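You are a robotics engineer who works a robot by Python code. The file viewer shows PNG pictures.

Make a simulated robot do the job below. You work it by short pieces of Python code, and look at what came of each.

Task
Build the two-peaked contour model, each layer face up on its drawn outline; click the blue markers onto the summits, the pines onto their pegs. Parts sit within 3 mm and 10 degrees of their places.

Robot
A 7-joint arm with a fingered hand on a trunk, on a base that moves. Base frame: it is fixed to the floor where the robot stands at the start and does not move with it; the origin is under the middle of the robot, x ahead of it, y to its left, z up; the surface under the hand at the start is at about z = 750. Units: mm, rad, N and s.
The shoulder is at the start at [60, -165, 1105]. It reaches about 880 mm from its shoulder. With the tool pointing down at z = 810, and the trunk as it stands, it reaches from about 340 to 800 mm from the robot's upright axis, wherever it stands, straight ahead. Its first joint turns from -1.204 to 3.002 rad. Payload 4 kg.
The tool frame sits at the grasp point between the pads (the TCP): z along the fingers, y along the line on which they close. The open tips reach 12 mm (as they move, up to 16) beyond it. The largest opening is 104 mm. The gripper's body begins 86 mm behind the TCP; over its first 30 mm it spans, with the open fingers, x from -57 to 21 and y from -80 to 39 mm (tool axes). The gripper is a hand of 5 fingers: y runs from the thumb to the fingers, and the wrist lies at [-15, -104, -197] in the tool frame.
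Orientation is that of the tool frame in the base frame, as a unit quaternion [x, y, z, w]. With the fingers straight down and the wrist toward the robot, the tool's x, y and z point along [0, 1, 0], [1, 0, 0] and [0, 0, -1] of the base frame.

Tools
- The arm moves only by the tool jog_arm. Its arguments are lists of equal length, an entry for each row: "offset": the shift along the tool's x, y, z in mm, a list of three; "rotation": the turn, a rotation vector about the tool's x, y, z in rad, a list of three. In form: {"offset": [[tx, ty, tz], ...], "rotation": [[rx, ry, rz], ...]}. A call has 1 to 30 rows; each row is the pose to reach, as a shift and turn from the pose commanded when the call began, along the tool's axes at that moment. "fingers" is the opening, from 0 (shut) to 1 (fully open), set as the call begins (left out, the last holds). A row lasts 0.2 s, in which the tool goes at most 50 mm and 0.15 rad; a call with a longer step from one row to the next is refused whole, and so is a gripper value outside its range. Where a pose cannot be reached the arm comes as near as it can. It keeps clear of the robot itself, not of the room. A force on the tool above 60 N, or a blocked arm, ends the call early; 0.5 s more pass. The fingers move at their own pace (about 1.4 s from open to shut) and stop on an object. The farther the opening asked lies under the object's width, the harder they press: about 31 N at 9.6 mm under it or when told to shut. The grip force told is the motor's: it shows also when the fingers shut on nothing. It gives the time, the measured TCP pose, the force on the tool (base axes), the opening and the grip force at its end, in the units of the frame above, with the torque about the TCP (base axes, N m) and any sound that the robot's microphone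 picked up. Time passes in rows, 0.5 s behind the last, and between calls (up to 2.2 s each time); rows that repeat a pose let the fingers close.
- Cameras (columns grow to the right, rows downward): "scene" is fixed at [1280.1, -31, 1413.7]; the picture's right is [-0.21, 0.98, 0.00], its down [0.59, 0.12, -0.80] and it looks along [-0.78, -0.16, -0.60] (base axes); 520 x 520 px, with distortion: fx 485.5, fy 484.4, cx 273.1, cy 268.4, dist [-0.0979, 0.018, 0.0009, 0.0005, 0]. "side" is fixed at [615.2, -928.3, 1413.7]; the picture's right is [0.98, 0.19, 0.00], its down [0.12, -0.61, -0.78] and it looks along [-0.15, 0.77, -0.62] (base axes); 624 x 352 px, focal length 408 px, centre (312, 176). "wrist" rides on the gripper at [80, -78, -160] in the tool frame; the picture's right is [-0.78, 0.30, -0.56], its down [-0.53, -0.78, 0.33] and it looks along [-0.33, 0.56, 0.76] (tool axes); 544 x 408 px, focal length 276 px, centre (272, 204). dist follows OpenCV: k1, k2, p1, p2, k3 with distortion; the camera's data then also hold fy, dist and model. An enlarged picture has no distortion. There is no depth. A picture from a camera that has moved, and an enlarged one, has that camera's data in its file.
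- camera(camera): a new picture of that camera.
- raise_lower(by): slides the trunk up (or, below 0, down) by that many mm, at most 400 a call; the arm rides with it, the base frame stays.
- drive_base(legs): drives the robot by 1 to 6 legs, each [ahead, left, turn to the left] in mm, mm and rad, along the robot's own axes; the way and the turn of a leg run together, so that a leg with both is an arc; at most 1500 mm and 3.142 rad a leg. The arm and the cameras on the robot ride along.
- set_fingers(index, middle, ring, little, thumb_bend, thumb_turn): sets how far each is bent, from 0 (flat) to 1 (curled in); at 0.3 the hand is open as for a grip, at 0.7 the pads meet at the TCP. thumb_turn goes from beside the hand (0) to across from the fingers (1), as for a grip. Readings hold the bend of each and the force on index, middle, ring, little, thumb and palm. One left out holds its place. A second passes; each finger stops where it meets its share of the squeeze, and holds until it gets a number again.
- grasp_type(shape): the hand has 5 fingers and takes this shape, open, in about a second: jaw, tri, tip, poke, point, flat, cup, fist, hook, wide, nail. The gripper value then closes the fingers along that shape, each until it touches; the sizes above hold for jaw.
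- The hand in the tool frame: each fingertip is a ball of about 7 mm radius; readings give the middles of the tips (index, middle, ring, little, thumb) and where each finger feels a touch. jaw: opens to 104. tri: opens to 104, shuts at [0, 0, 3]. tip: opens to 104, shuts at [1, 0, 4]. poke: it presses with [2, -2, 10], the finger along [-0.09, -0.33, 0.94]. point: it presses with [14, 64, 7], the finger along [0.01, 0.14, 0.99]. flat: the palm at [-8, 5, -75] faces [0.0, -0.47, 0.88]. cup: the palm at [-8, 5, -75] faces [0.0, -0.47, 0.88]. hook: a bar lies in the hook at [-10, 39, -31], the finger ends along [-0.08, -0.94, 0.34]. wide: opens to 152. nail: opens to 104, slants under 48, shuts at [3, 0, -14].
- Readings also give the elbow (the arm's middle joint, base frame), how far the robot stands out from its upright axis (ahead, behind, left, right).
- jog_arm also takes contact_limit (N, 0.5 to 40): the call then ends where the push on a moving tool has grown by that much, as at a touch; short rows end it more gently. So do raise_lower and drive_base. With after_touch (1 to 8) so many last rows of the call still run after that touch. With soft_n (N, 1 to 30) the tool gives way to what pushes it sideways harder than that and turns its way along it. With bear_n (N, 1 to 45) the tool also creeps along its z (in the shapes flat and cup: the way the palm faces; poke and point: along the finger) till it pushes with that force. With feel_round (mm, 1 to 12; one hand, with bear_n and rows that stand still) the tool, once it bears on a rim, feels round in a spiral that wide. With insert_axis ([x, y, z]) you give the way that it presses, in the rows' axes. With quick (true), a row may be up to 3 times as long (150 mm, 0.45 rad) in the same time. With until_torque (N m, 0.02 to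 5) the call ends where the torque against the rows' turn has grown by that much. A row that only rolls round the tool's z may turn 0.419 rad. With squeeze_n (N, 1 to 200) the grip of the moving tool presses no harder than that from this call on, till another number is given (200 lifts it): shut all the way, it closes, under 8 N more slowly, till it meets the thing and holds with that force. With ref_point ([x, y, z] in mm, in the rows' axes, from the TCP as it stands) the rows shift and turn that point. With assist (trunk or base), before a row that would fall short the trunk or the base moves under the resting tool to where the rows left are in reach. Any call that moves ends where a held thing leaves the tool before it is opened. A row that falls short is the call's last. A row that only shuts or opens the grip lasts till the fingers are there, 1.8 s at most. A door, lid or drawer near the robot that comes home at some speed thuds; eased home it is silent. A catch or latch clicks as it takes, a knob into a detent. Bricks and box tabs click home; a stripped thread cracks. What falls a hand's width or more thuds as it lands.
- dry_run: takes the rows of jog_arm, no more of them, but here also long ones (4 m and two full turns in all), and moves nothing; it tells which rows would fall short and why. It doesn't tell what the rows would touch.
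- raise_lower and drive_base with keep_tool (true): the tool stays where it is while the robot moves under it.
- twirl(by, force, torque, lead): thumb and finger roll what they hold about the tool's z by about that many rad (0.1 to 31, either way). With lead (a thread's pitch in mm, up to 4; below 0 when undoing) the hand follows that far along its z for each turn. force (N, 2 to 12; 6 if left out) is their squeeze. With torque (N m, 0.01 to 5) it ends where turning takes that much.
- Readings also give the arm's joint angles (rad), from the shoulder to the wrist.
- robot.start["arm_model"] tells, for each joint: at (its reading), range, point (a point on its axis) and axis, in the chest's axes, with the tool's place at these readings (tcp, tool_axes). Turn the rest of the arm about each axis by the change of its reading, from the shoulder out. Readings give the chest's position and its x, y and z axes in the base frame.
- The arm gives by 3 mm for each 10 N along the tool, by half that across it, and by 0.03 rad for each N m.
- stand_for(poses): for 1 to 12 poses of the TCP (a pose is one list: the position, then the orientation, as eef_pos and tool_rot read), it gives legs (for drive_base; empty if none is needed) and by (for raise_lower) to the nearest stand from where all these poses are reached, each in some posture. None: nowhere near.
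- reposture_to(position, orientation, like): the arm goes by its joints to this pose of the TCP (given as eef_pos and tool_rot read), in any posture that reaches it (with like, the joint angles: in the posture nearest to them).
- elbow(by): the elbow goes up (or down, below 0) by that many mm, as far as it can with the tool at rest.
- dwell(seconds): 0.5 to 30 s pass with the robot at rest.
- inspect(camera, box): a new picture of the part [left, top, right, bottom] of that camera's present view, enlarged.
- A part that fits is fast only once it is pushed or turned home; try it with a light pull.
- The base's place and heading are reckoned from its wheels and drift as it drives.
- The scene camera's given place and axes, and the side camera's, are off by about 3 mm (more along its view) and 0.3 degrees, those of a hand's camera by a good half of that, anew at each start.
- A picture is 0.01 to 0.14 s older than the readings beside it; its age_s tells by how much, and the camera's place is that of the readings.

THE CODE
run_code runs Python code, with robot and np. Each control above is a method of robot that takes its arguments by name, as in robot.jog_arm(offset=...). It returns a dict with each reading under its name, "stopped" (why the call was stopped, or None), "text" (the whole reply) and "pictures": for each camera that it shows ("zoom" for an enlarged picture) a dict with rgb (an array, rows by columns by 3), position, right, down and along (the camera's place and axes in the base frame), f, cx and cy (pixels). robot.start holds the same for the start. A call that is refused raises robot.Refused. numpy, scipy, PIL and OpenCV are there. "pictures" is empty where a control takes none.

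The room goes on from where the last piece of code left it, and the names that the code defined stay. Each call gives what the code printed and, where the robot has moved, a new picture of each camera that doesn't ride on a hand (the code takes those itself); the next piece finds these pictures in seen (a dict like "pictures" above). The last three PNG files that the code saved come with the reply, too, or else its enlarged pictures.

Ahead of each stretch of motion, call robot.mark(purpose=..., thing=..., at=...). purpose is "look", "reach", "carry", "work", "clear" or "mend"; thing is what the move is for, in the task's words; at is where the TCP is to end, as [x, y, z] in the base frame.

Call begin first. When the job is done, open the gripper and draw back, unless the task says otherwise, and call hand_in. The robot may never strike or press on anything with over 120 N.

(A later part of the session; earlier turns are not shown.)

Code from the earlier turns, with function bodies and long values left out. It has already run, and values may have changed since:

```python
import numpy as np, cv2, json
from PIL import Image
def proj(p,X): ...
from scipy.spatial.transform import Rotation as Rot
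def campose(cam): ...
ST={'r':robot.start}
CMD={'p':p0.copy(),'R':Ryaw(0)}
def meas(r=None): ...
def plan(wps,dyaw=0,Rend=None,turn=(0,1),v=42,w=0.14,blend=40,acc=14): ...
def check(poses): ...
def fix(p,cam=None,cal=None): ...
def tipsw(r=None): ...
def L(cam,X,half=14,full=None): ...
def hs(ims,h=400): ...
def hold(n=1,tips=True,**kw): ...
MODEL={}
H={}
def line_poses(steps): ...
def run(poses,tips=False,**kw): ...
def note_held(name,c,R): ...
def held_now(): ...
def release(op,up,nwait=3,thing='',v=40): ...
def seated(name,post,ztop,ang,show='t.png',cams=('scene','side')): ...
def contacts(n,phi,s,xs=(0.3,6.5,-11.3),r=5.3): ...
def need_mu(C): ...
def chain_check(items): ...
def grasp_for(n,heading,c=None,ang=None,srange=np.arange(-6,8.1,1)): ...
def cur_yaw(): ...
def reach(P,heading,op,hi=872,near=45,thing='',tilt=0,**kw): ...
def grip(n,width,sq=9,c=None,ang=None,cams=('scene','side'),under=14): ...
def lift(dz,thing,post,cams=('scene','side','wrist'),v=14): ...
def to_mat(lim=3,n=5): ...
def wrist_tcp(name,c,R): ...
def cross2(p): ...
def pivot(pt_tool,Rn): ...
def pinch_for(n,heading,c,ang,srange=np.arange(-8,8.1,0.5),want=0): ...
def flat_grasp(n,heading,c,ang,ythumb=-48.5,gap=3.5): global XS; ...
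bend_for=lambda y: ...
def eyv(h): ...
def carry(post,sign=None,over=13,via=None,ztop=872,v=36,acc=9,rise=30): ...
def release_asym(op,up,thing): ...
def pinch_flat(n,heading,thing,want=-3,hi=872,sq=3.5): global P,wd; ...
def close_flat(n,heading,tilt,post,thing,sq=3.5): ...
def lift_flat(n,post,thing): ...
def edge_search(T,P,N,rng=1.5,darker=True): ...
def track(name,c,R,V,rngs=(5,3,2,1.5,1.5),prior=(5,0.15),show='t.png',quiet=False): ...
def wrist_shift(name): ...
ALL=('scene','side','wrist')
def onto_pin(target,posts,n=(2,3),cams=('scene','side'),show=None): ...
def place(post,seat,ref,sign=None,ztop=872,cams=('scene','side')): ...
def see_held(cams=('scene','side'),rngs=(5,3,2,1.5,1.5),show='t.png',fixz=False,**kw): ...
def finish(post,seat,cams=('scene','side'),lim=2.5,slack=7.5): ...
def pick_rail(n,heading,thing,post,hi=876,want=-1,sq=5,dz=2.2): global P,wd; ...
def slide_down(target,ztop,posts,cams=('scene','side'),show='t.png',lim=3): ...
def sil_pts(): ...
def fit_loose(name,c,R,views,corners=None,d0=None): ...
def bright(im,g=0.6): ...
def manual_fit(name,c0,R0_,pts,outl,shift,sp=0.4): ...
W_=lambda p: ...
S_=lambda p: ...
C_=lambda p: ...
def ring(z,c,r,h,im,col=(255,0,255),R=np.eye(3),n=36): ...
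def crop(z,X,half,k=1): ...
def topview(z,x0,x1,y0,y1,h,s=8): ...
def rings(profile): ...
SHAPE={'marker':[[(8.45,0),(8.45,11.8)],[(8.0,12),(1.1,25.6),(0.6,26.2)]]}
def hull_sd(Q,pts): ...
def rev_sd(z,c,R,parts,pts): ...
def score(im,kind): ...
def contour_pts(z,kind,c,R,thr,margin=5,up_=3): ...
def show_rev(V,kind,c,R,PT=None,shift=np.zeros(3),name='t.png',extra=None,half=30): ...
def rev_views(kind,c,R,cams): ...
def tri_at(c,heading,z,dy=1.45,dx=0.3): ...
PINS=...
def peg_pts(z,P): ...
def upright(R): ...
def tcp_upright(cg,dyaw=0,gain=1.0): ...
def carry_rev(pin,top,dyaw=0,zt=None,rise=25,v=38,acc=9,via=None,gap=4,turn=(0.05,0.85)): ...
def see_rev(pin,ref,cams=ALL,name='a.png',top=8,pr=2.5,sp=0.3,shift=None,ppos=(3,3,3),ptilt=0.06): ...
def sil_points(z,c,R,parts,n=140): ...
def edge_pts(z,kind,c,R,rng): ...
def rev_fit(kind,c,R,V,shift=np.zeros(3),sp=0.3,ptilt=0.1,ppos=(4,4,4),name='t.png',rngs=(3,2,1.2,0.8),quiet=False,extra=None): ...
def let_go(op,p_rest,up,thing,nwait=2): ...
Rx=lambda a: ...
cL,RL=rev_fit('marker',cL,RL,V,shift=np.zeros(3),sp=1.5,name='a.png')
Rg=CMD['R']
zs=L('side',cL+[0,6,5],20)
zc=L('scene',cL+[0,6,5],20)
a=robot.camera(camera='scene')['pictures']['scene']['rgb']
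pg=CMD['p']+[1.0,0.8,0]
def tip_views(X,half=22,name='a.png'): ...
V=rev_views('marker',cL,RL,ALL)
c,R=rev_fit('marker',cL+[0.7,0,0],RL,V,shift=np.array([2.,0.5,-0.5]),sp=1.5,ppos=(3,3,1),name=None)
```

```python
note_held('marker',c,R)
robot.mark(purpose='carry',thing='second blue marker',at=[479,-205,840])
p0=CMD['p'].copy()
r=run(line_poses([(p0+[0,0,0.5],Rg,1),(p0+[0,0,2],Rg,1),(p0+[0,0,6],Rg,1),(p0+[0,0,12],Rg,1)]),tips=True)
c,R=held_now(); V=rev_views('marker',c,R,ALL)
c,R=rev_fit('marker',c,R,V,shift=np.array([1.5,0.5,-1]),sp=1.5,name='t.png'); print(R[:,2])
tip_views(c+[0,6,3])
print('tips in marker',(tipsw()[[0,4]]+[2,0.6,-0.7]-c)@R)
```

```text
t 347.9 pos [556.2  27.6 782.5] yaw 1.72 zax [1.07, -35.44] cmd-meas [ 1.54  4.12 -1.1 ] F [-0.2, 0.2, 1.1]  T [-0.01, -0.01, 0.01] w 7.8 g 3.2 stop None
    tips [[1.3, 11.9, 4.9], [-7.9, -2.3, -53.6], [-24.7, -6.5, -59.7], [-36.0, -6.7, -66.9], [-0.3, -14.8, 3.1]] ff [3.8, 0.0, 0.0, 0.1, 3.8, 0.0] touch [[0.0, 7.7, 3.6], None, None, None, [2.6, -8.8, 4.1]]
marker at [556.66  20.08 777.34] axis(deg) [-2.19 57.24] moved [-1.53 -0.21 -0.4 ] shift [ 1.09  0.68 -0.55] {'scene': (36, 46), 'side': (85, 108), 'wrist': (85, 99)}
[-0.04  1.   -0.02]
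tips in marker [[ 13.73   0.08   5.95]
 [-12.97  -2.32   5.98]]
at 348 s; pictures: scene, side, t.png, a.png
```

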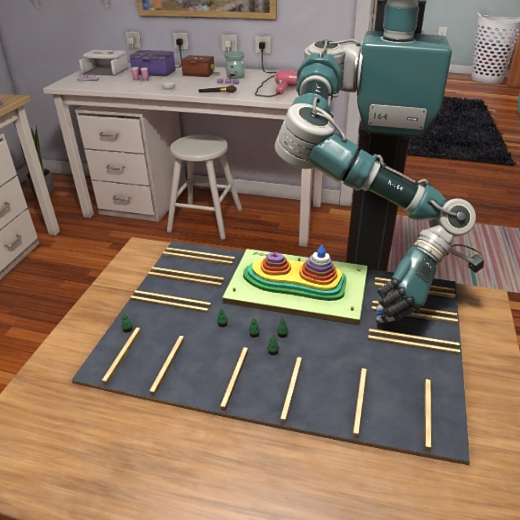

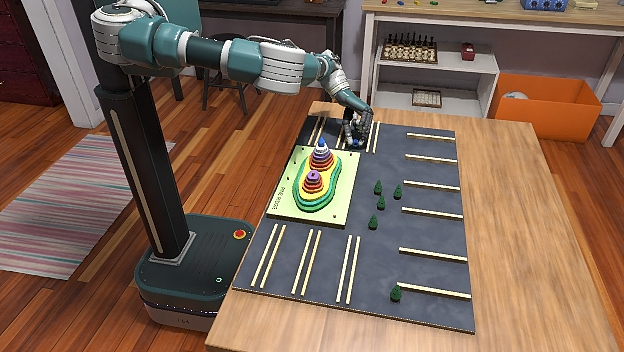

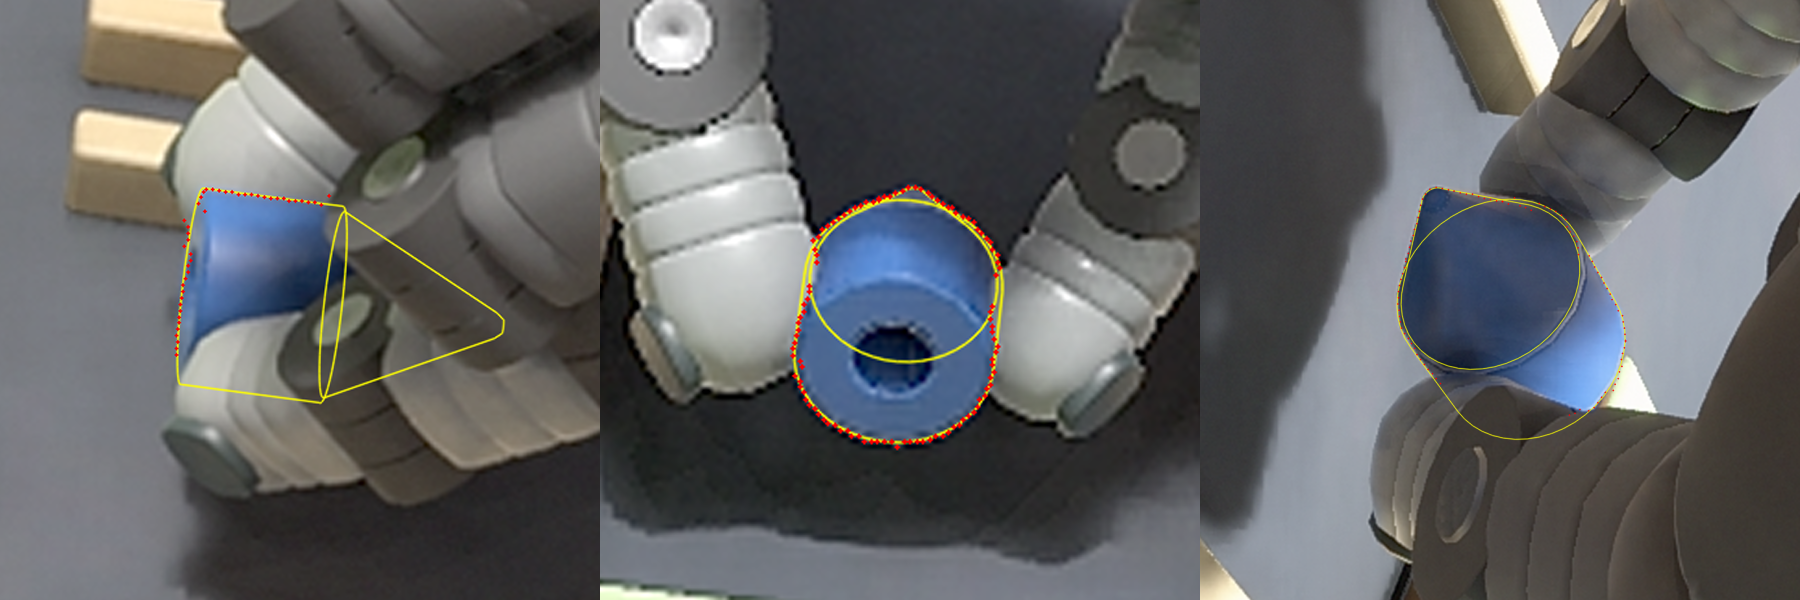

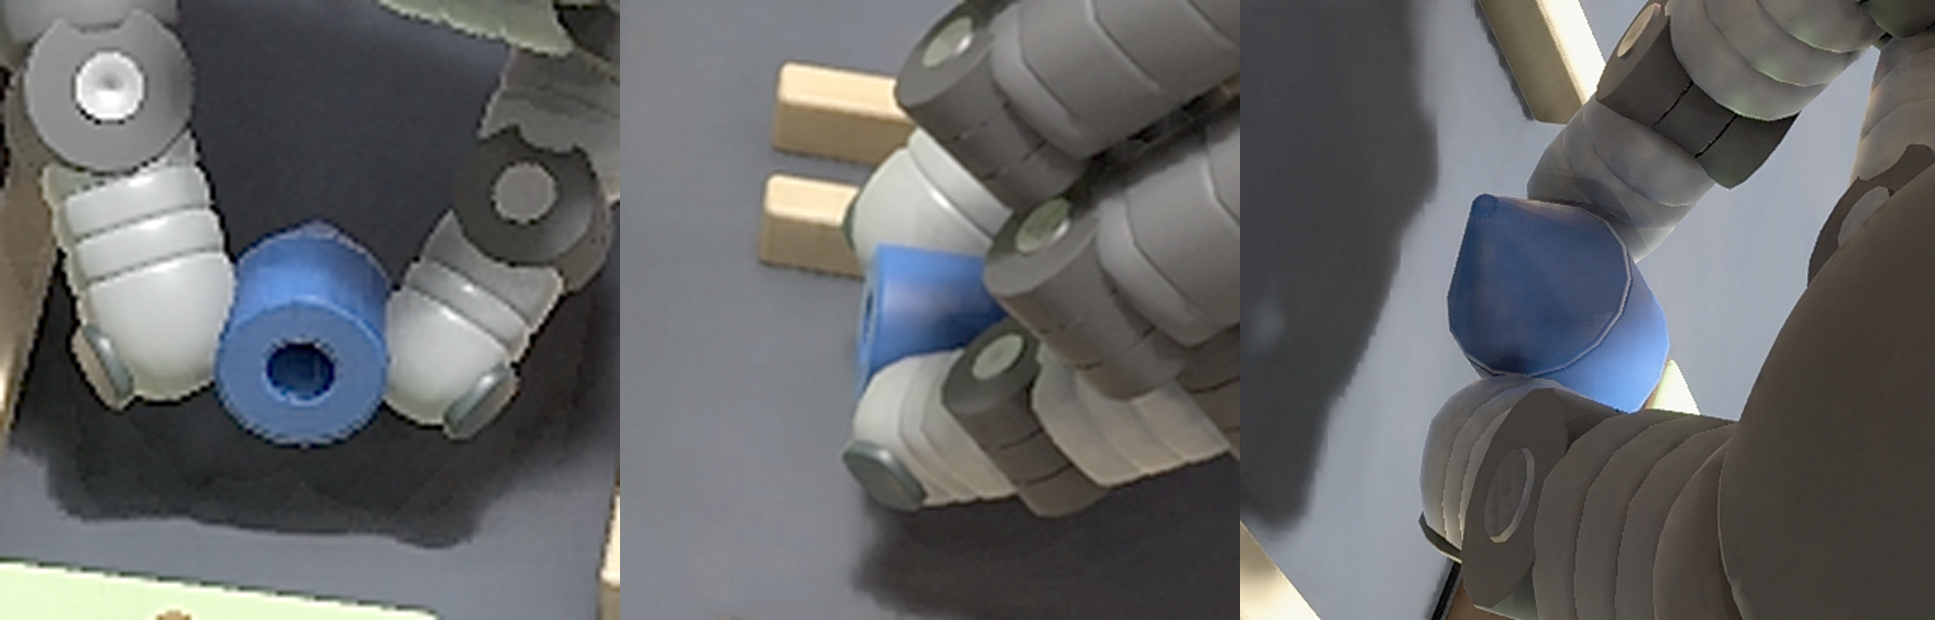

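```python
V=rev_views('marker',c,R,ALL)
c2,R2=rev_fit('marker',c,R,V,shift=np.array([1.1,0.7,-0.55]),sp=1.5,name=None); print(R2[:,2])
note_held('marker',c2,R2)
# the hand really stands about here, so keep the in-hand place from the true pose
off=meas()[0]+[1.1,0.7,-0.55]-CMD['p']; print('true minus cmd',off)
pg,Rg=tcp_upright(PINS['B']+[0,0,8+6]); print(pg,np.round(Rg,2))
ps=plan([np.array([552,10,870.]),np.array([540,-110,885.]),np.r_[pg[:2],pg[2]+16],pg],Rend=Rg,turn=(0.08,0.85),blend=[45,45,12],v=36,w=0.14,acc=8)
print(len(ps),check(ps))
HAND=np.array([[x,y,z] for x,y,z in [(-58,20,-30),(-58,-15,-35),(-58,41,-86),(-58,-80,-100),(21,-80,-100),(21,-45,-40),(-10,-45,-40),(0,-25,10),(0,25,10),(-30,-10,-22),(-30,35,-22),(-12,40,-18),(10,40,-25),(-8,-30,-10),(-16,-10,-20)]],float)
def hill_z(P):
    z=np.full(len(P),757.1); z[(P[:,0]>393)&(P[:,0]<575)&(P[:,1]>-295)&(P[:,1]<-5)]=773
    return z
for p,R_ in ps[::2]:
    Q=p+HAND@R_.T; dA=np.linalg.norm(Q[:,:2]-PINS['A'][:2],axis=1); i=np.argmin(np.hypot(dA,np.maximum(Q[:,2]-873,0)))
    print(p.round(),'nearest to the first marker',Q[i].round(),round(dA[i]),'lowest',Q[:,2].min().round())
```

```text
marker at [556.64  20.11 777.28] axis(deg) [-2.15 57.25] moved [-0.02  0.03 -0.06] shift [ 0.99  0.87 -0.49] {'scene': (37, 47), 'side': (83, 110), 'wrist': (82, 97)}
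[-0.04  1.   -0.02]
true minus cmd [-0.44 -3.42  0.55]
[ 480.73 -205.56  854.73] [[-0.02  1.   -0.03]
 [ 0.63  0.04  0.78]
 [ 0.78 -0.   -0.63]]
18 every row is in reach
[557.  31. 785.] nearest to the first marker [543.   6. 848.] 127 lowest 777.0
[556.  23. 815.] nearest to the first marker [541.  -3. 878.] 118 lowest 807.0
[552.   5. 857.] nearest to the first marker [538. -36. 912.] 89 lowest 848.0
[548. -30. 875.] nearest to the first marker [535. -84. 916.] 57 lowest 865.0
[544. -65. 879.] nearest to the first marker [515. -76. 888.] 44 lowest 869.0
[ 538. -101.  882.] nearest to the first marker [512. -98. 873.] 32 lowest 873.0
[ 521. -140.  880.] nearest to the first marker [ 496. -135.  873.] 33 lowest 865.0
[ 493. -186.  874.] nearest to the first marker [ 467. -179.  867.] 76 lowest 847.0
[ 481. -206.  859.] nearest to the first marker [ 505. -197.  852.] 95 lowest 832.0
at 348 s; pictures: scene, side, 939_zoom.png, 940_zoom.png, 941_zoom.png
```

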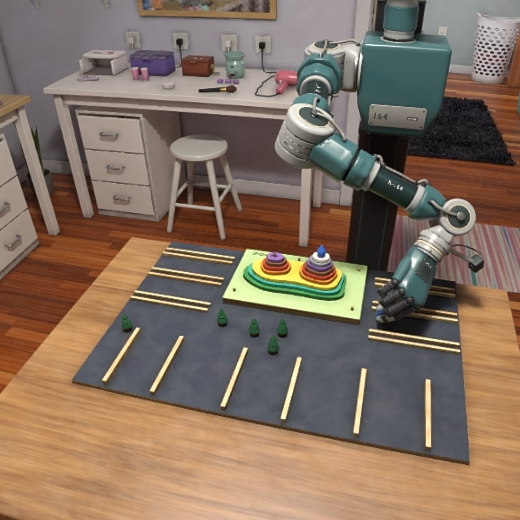

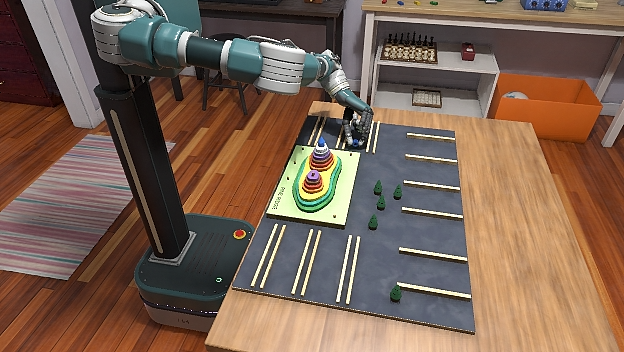

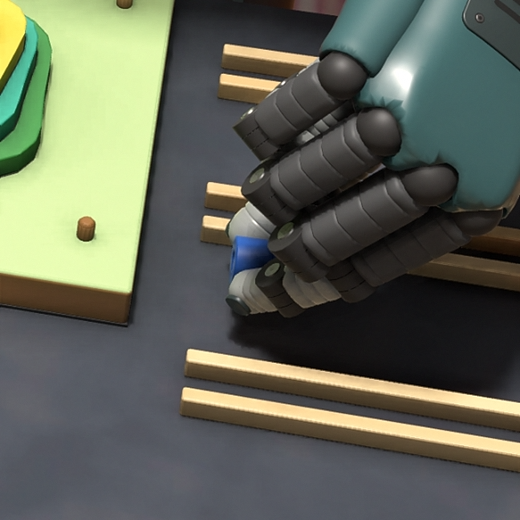

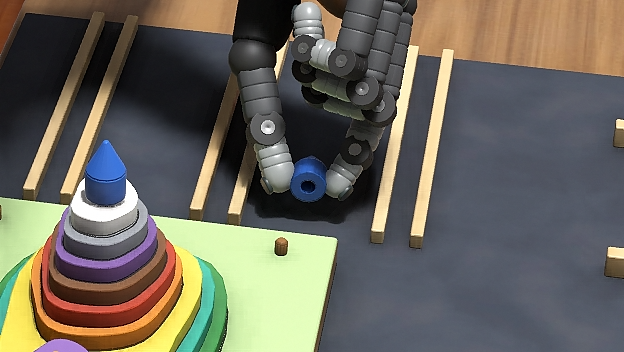

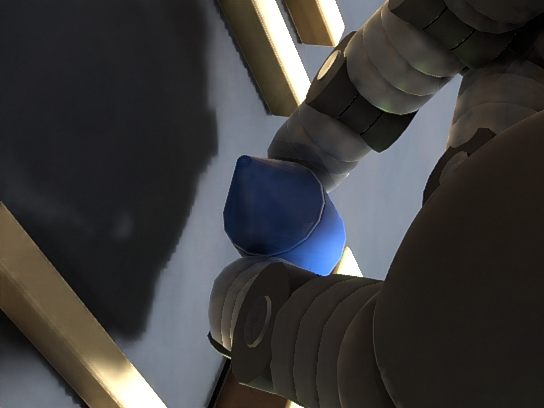

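```python
CMD['p']=CMD['p']+off; note_held('marker',c2,R2); print(H['c'])
pg,Rg=tcp_upright(PINS['B']+[0,0,8+5])
ps=plan([np.array([552,8,868.]),np.array([544,-122,882.]),np.r_[pg[:2],pg[2]+15],pg],Rend=Rg,turn=(0.08,0.85),blend=[45,45,12],v=34,w=0.14,acc=8)
assert 'every row' in check(ps)
r=run(ps,tips=True)
if not r['stopped']:
    c,R=held_now(); V=rev_views('marker',c,R,ALL)
    c,R=rev_fit('marker',c,R,V,shift=CMD['p']-meas()[0],sp=1.5,name='a.png',rngs=(4,3,2,1.2,0.8),extra=PINS['B']+rings([(2.5,0),(2.5,7),(1.6,8)]))
    print(c-PINS['B'])
    for n in('pS','bS','rS'):
        try: print(wrist_shift(n))
        except Exception as e: print(n,'not seen')
```

```text
[-3.55 -0.94  8.7 ]
t 352.6 pos [ 475.6 -206.6  852. ] yaw 1.95 zax [-1.61, 44.45] cmd-meas [ 4.59  0.41 -1.67] F [0.4, 0.4, -0.4]  T [0.01, -0.06, -0.02] w 7.4 g 2.7 stop None
    tips [[1.7, 12.0, 4.8], [-7.9, -2.3, -53.6], [-24.7, -6.5, -59.7], [-36.0, -6.7, -66.9], [1.0, -13.3, 3.4]] ff [3.8, 0.0, 0.0, 0.0, 3.7, 0.0] touch [[0.5, 8.1, 4.4], None, None, None, [1.7, -8.0, 3.8]]
marker at [ 480.2  -202.25  843.93] axis(deg) [3.19 1.3 ] moved [ 1.15 -0.55  1.83] shift [ 4.08  0.86 -1.38] {'scene': (57, 82), 'side': (0, 0), 'wrist': (72, 88)}
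[ 1.15 -0.55 14.83]
pS at [ 478.9  -201.26  831.03] yaw -0.58 normal(deg) [-0.75  0.34] moved [-0.52  0.61  1.9 ] {'wrist': (47, 81, 0.12)}
[ 0.52 -0.61 -1.9 ]
bS not seen
rS at [ 474.18 -202.96  811.53] yaw -1.65 normal(deg) [-0.06  0.05] moved [-5.5  -0.72 -1.58] {'wrist': (20, 28, 0.13)}
[5.5  0.72 1.58]
at 353 s; pictures: scene, side, a.png
```

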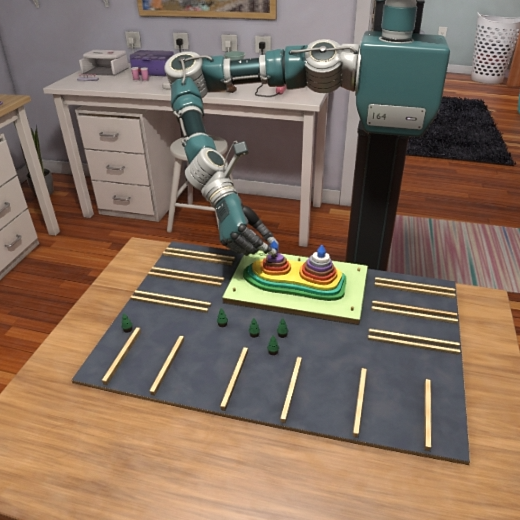

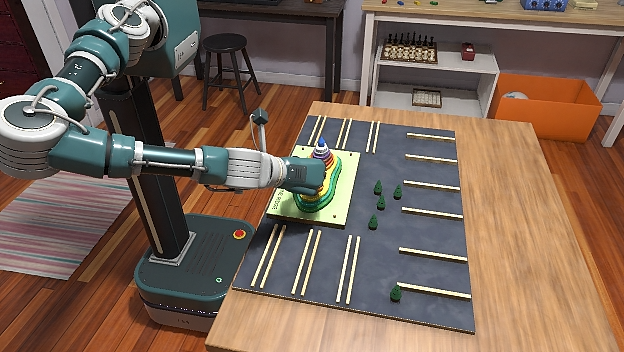

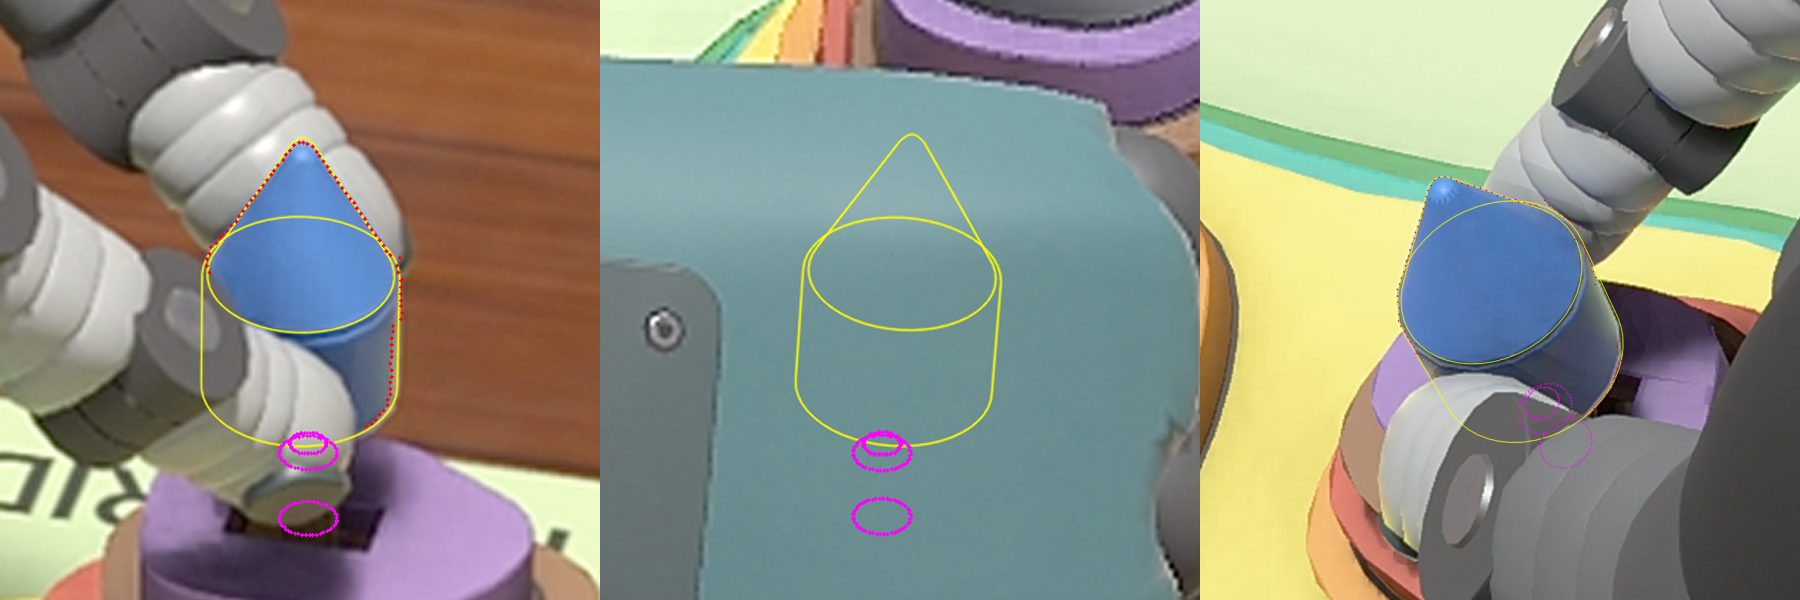

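```python
wf=campose('wrist'); zf=fix(wf,'wrist')
Image.fromarray(cv2.resize(bright(wf['rgb'],0.8),None,fx=2,fy=2,interpolation=cv2.INTER_CUBIC)).save('b.png')
print(zf['position'],zf['along'],(PINS['B']-zf['position'])/np.linalg.norm(PINS['B']-zf['position']))
print({k:list(v.keys()) for k,v in MODEL.items() if k in('pS','yellow')}, MODEL.keys())
```

```text
[ 400.88 -284.54 1013.63] [ 0.54  0.4  -0.74] [ 0.36  0.38 -0.85]
{'yellow': ['P', 'N', 'slots', 'org', 'ang'], 'pS': ['P', 'N', 'slots', 'org', 'ang', 'E', 'EN']} dict_keys(['green', 'teal', 'yellow', 'oL', 'rL', 'bL', 'pL', 'gray', 'white', 'oS', 'rS', 'bS', 'pS', 'pSm'])
at 353 s; pictures: b.png
```

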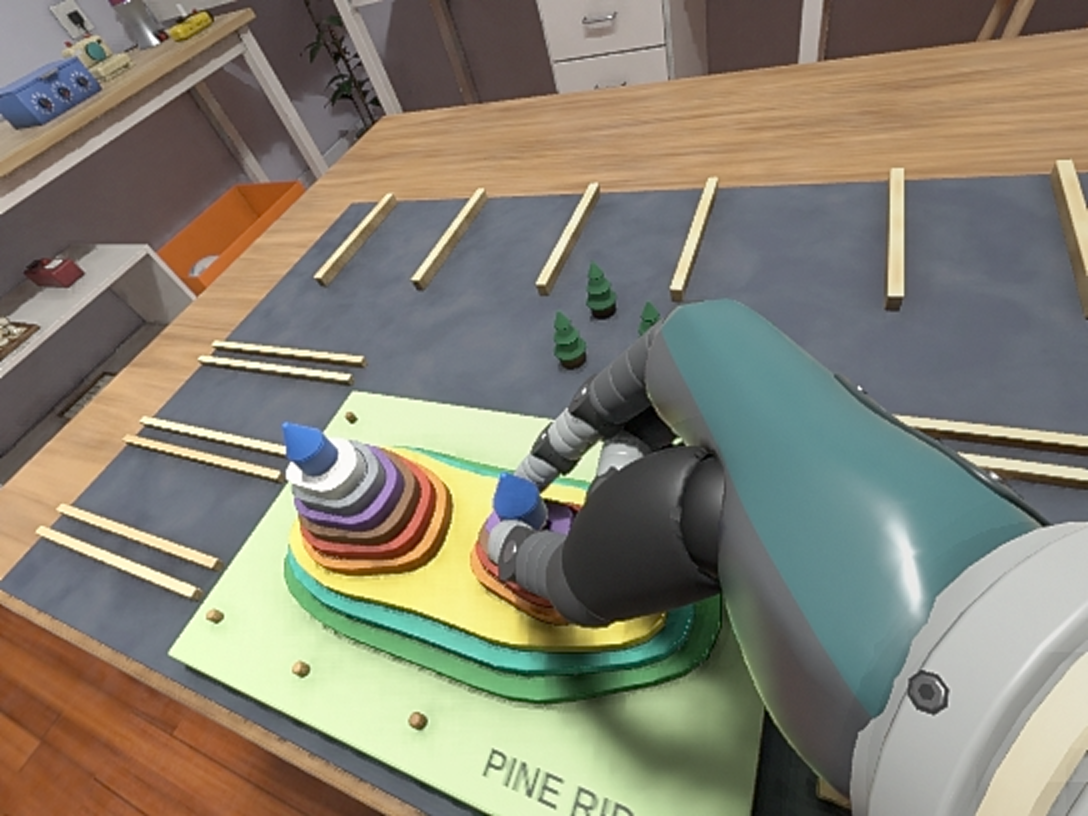

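```python
PEG=[[(2.8,0),(2.9,0.3),(2.9,6),(2.0,7)]]
DONE={'mA':('marker',np.array([481.29,-104.3,846.5]))}
def moved_cam(z,x,piv):
    Rr=Rot.from_rotvec(x[3:]).as_matrix(); q=dict(z)
    q['position']=piv+Rr@(z['position']-piv)+x[:3]
    for k in('right','down','along'): q[k]=Rr@z[k]
    return q
def wrist_calib(wf,piv,pegs,others=(),x0=None,show='t.png',rot=0.004):
    x=np.zeros(6) if x0 is None else np.r_[x0,0,0,0]; Z={}
    for k in list(pegs)+list(others):
        P=PINS[k] if k in pegs else DONE[k][1]; z=L('wrist',P+[0,0,4 if k in pegs else 12]-x[:3],14 if k in pegs else 32,wf)
        if z is not None: Z[k]=z
    for it in range(3):
        PT={k:(peg_pts(moved_cam(z,x,piv),PINS[k]) if k in pegs else edge_pts(moved_cam(z,x,piv),DONE[k][0],DONE[k][1],np.eye(3),(3,1.5,0.8)[it])) for k,z in Z.items()}
        def parts(x): return {k:rev_sd(moved_cam(z,x,piv),PINS[k] if k in pegs else DONE[k][1],np.eye(3),PEG if k in pegs else SHAPE[DONE[k][0]],PT[k]) for k,z in Z.items() if len(PT[k])}
        f=lambda x: np.r_[np.concatenate(list(parts(x).values())),x[:3]/3*1.0,x[3:]/rot*1.0]
        st=np.array([.02]*3+[2e-4]*3)
        for sc in ((2,1,0.5),(1,0.5,0.3),(0.3,0.2,0.2))[it]:
            r_=f(x); J=np.stack([(f(x+np.eye(6)[i]*st[i])-r_)/st[i] for i in range(6)],1); w=1/(1+(r_/sc)**2); w[-6:]=1
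            x=x-np.linalg.solve(J.T@(J*w[:,None]),J.T@(w*r_))
    print('wrist shift',x[:3],'turn deg',np.degrees(x[3:]),{k:(int((abs(v)<0.25).sum()),len(v)) for k,v in parts(x).items()})
    if show:
        ims=[]
        for k,z in Z.items():
            zz=moved_cam(z,x,piv); im=z['rgb'].copy()
            for p in (PEG if k in pegs else SHAPE[DONE[k][0]]):
                Q=proj(zz,(PINS[k] if k in pegs else DONE[k][1])+rings(p)); cv2.polylines(im,[cv2.convexHull(((Q-.5)*16).astype(np.int32))],True,(255,0,255),1,cv2.LINE_AA,4)
            ims.append(im)
        Image.fromarray(hs(ims,300)).save(show)
    return x
x=wrist_calib(wf,c,['k1','k2','k3','k4'],['mA'],x0=np.array([3.,0.5,-1.4]))
V=rev_views('marker',c,R,('scene','wrist'))
c,R=rev_fit('marker',c,R,V,shift=x[:3],sp=0.3,name='a.png',rngs=(3,2,1.2,0.8),extra=PINS['B']+rings([(2.5,0),(2.5,7),(1.6,8)]))
print(c-PINS['B'])
```

```text
wrist shift [ 0.08 -0.56 -2.19] turn deg [-0.04 -0.13  0.1 ] {'k1': (50, 60), 'k2': (28, 60), 'k3': (34, 60), 'k4': (55, 60), 'mA': (114, 133)}
marker at [ 476.83 -203.02  841.7 ] axis(deg) [3.66 1.76] moved [-3.37 -0.77 -2.23] shift [ 0.14 -0.6  -2.23] {'scene': (56, 83), 'wrist': (72, 89)}
[-2.22 -1.32 12.6 ]
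at 353 s; pictures: t.png, a.png
```

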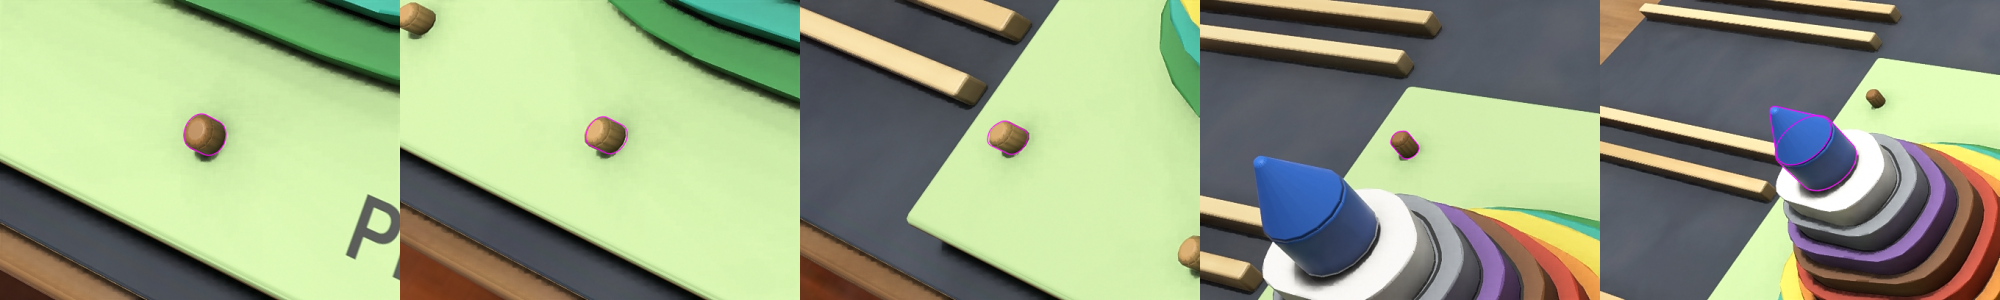

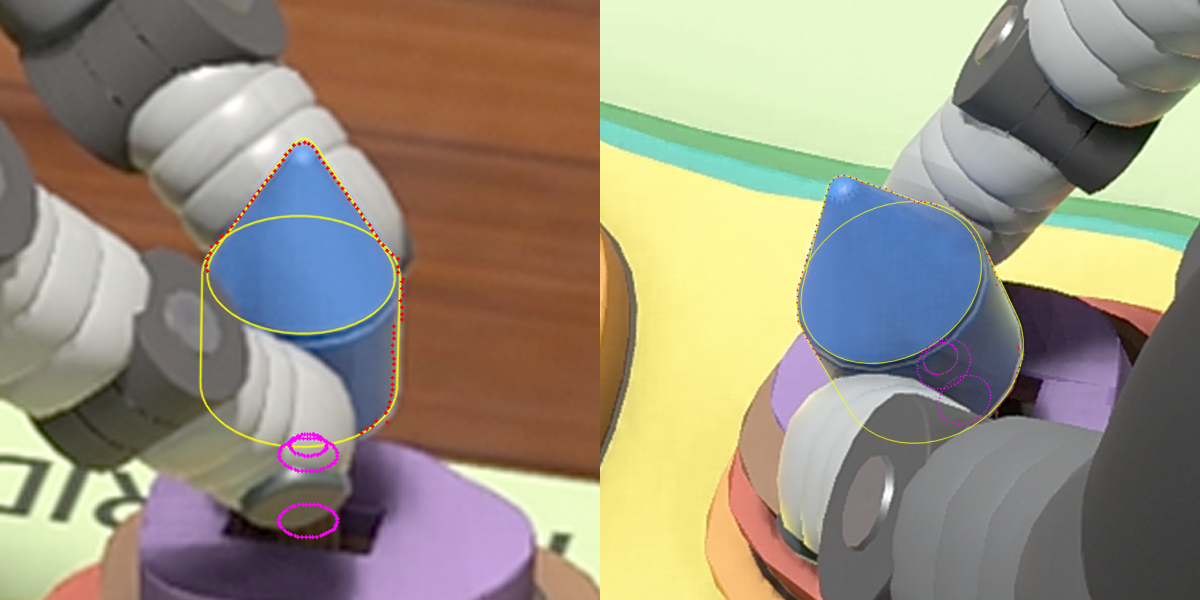

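```python
note_held('marker',c,R)
robot.mark(purpose='work',thing='second blue marker onto the low summit',at=[482,-205,839])
pg,Rg=tcp_upright(PINS['B']+[-0.1,0,10.5],gain=0.8)
ps=line_poses([(pg,Rg,3),(pg+[0,0,-10.2],Rg,5)])
r=run(ps,contact_limit=3,tips=True)
c,R=held_now(); print('base above the summit',c-PINS['B'])
wf=campose('wrist'); x=wrist_calib(wf,c,['k1','k2','k3','k4'],['mA'],x0=np.array([0.,-0.5,-2]),show=None)
V=rev_views('marker',c,R,('scene','wrist'))
c,R=rev_fit('marker',c,R,V,shift=x[:3],sp=0.3,name='a.png',rngs=(3,2,1.2,0.8),extra=PINS['B']+rings([(2.5,0),(2.5,7),(1.6,8)])); print(c-PINS['B'])
```

```text
t 354.6 pos [ 478.8 -205.   839.7] yaw 1.98 zax [0.13, 45.38] cmd-meas [ 3.07 -0.09 -1.59] F [0.1, -0.3, 3.0]  T [0.03, 0.01, -0.02] w 7.5 g 3.6 stop None
    tips [[1.7, 12.0, 4.8], [-7.9, -2.3, -53.6], [-24.7, -6.5, -59.7], [-36.0, -6.7, -66.9], [1.9, -13.5, 2.4]] ff [3.5, 0.1, 0.1, 0.0, 5.3, 0.0] touch [[0.6, 8.0, 4.1], None, None, None, [1.3, -9.4, 5.0]]
base above the summit [-0.1  0.   0.3]
wrist shift [-0.45  0.68 -1.89] turn deg [-0.05 -0.12 -0.01] {'k1': (51, 60), 'k2': (35, 60), 'k3': (38, 60), 'k4': (57, 60), 'mA': (114, 142)}
marker at [ 479.28 -201.41  831.36] axis(deg) [ 2.88 -0.39] moved [0.33 0.29 1.96] shift [-0.4   0.65 -1.95] {'scene': (70, 85), 'wrist': (70, 92)}
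[0.23 0.29 2.26]
at 355 s; pictures: scene, side, a.png
```

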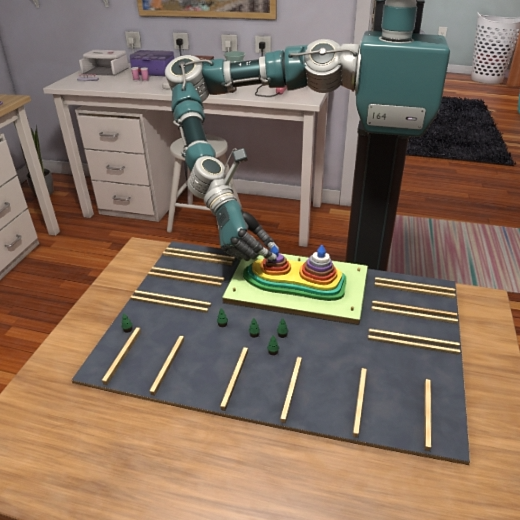

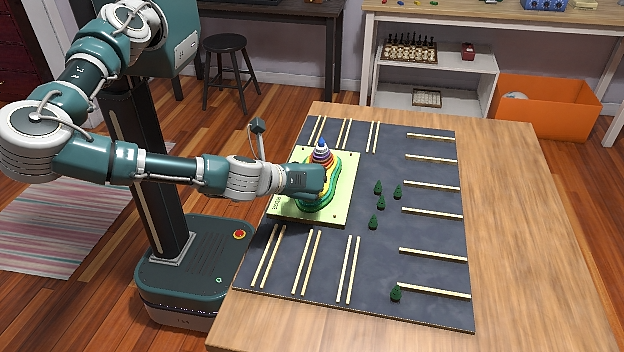

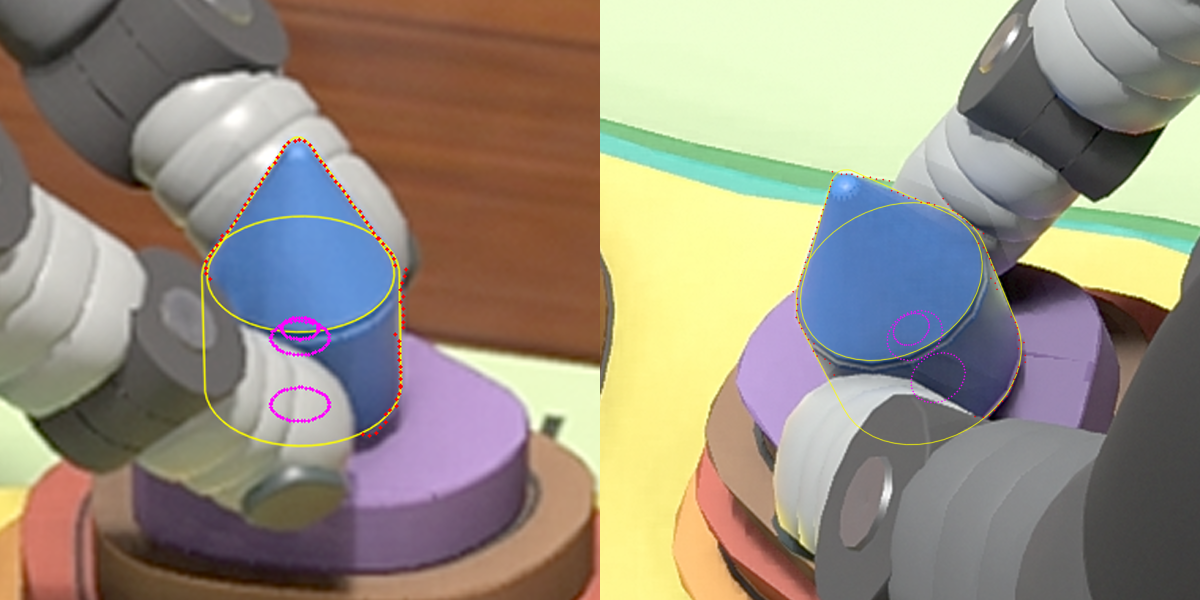

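```python
p0=CMD['p'].copy(); Rg=CMD['R']
r=run([(p0+[0,0,-1.3],Rg),(p0+[0,0,-2.6],Rg),(p0+[0,0,-2.6],Rg)],tips=True)
def see_B():
    global c,R
    wf=campose('wrist'); x=wrist_calib(wf,c,['k1','k2','k3','k4'],['mA'],x0=np.array([0.,0,-2]),show=None)
    V=rev_views('marker',c,R,('scene','wrist'))
    c,R=rev_fit('marker',c,R,V,shift=x[:3],sp=0.3,name='a.png',rngs=(3,2,1.2,0.8),extra=PINS['B']+rings([(2.5,0),(2.5,7),(1.6,8)])); print(c-PINS['B'])
see_B()
```

```text
t 355.5 pos [ 478.8 -206.7  838.7] yaw 2.04 zax [0.09, 45.49] cmd-meas [ 3.07  1.61 -3.19] F [-0.6, -0.5, 6.6]  T [0.0, 0.0, 0.01] w 10.3 g 4.2 stop None
   ** heard snap
    tips [[1.1, 12.0, 5.1], [-8.7, -3.2, -54.5], [-24.2, -5.0, -62.0], [-36.1, -5.7, -66.5], [1.9, -13.5, 2.4]] ff [5.7, 0.1, 0.1, 0.0, 12.4, 0.0] touch [[0.1, 8.5, 5.3], None, None, None, [-0.5, -10.4, 5.0]]
wrist shift [-1.28 -0.74 -2.33] turn deg [-0.05 -0.1   0.08] {'k1': (50, 60), 'k2': (33, 60), 'k3': (33, 60), 'k4': (57, 60), 'mA': (108, 139)}
marker at [ 478.92 -201.63  830.4 ] axis(deg) [ 0.16 -0.39] moved [-0.36 -0.23 -0.96] shift [-1.24 -0.85 -2.34] {'scene': (75, 87), 'wrist': (76, 93)}
[-0.13  0.07  1.3 ]
at 356 s; pictures: scene, side, a.png
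```

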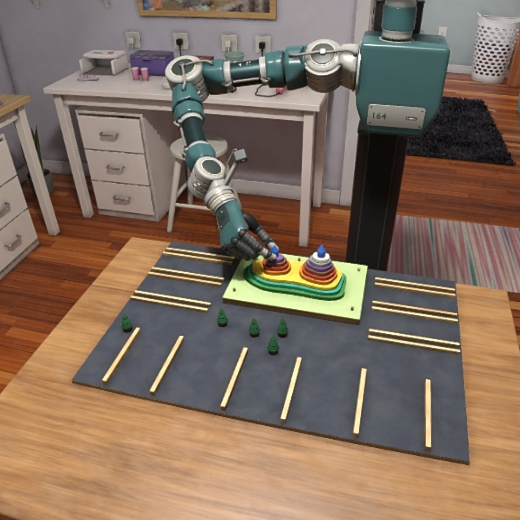

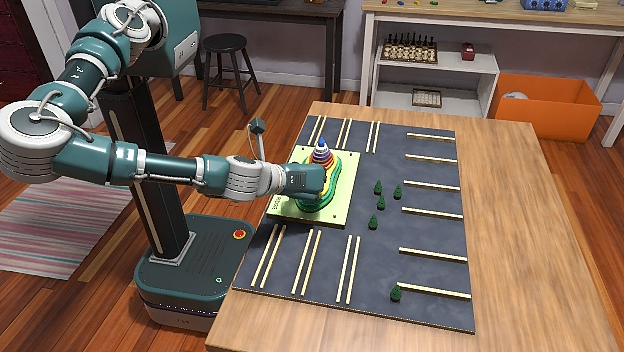

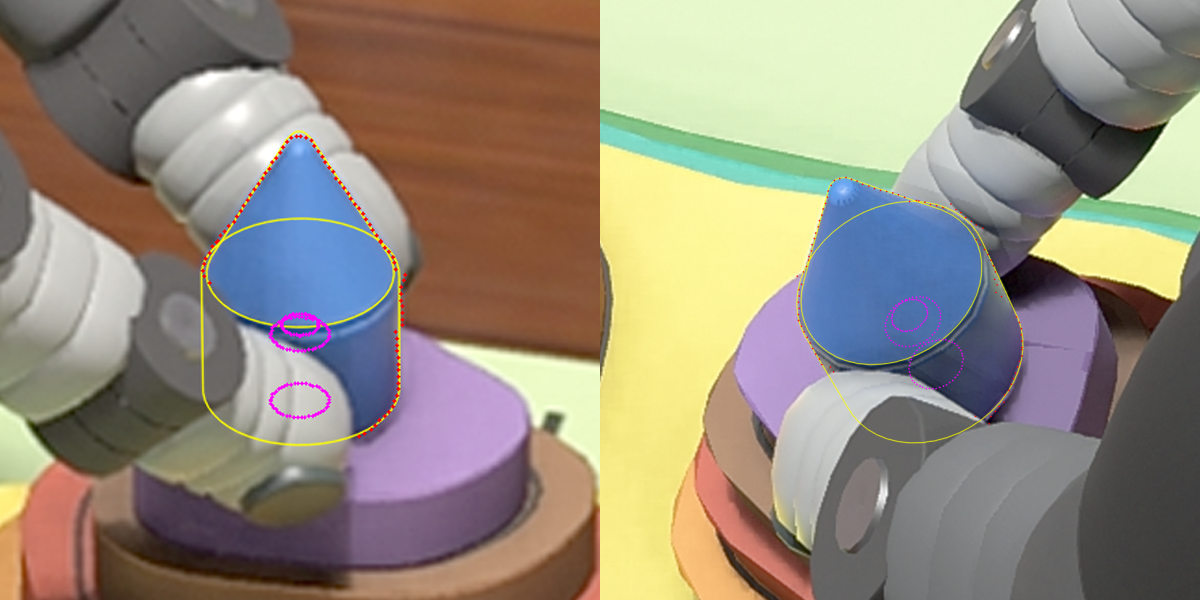

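```python
r=run([(p0+[0,0,1.2],Rg)]+[(p0+[0,0,3.6],Rg)]*3,tips=True)
see_B()
PINE={'p1':np.array([678.67,-160.96,757.1]),'p2':np.array([630.76,-153.71,757.1]),'p3':np.array([641.76,-206.26,757.1]),'p4':np.array([627.58,-273.58,757.1]),'p5':np.array([682.32,-450.65,757.1])}
SHAPE['pine']=[[(8.8,0),(8.8,11)],[(10.7,11),(3.8,22)],[(8.2,22),(2.5,32.5)],[(5.3,32.5),(0.6,44)]]
V=rev_views('pine',PINE['p2'],np.eye(3),ALL)
ims=[]
for cam,z in V.items():
    X=PINE['p2']+[0,0,20]; u,v=proj(z,X); hh=int(30*z['f']/((X-z['position'])@z['along']))
    ims.append(bright(z['rgb'],0.6)[max(0,int(v)-hh):int(v)+hh,max(0,int(u)-hh):int(u)+hh])
Image.fromarray(hs(ims,620)).save('b.png')
```

```text
t 356.8 pos [ 479.1 -206.7  841.5] yaw 1.91 zax [0.17, 45.27] cmd-meas [2.77 1.61 0.21] F [-0.2, -0.9, -3.0] [0.01, -0.06, -2.95] T [0.0, 0.03, 0.0] w 8.8 g 3.8 stop None
    tips [[0.3, 13.0, 4.5], [-8.7, -3.2, -54.5], [-25.5, -6.1, -61.0], [-36.6, -7.3, -66.8], [-0.3, -13.8, 3.0]] ff [4.3, 0.0, 0.0, 0.1, 5.3, 0.0] touch [[2.3, 8.1, 5.5], None, None, None, [-0.9, -9.7, 5.2]]
wrist shift [ 0.03  0.71 -1.88] turn deg [-0.08 -0.09  0.02] {'k1': (50, 60), 'k2': (29, 60), 'k3': (43, 60), 'k4': (57, 60), 'mA': (114, 140)}
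marker at [ 478.98 -201.58  830.36] axis(deg) [-0.75 -0.4 ] moved [ 0.06  0.05 -0.04] shift [ 0.05  0.57 -1.87] {'scene': (70, 84), 'wrist': (85, 94)}
[-0.07  0.12  1.26]
at 357 s; pictures: scene, side, a.png, b.png
```

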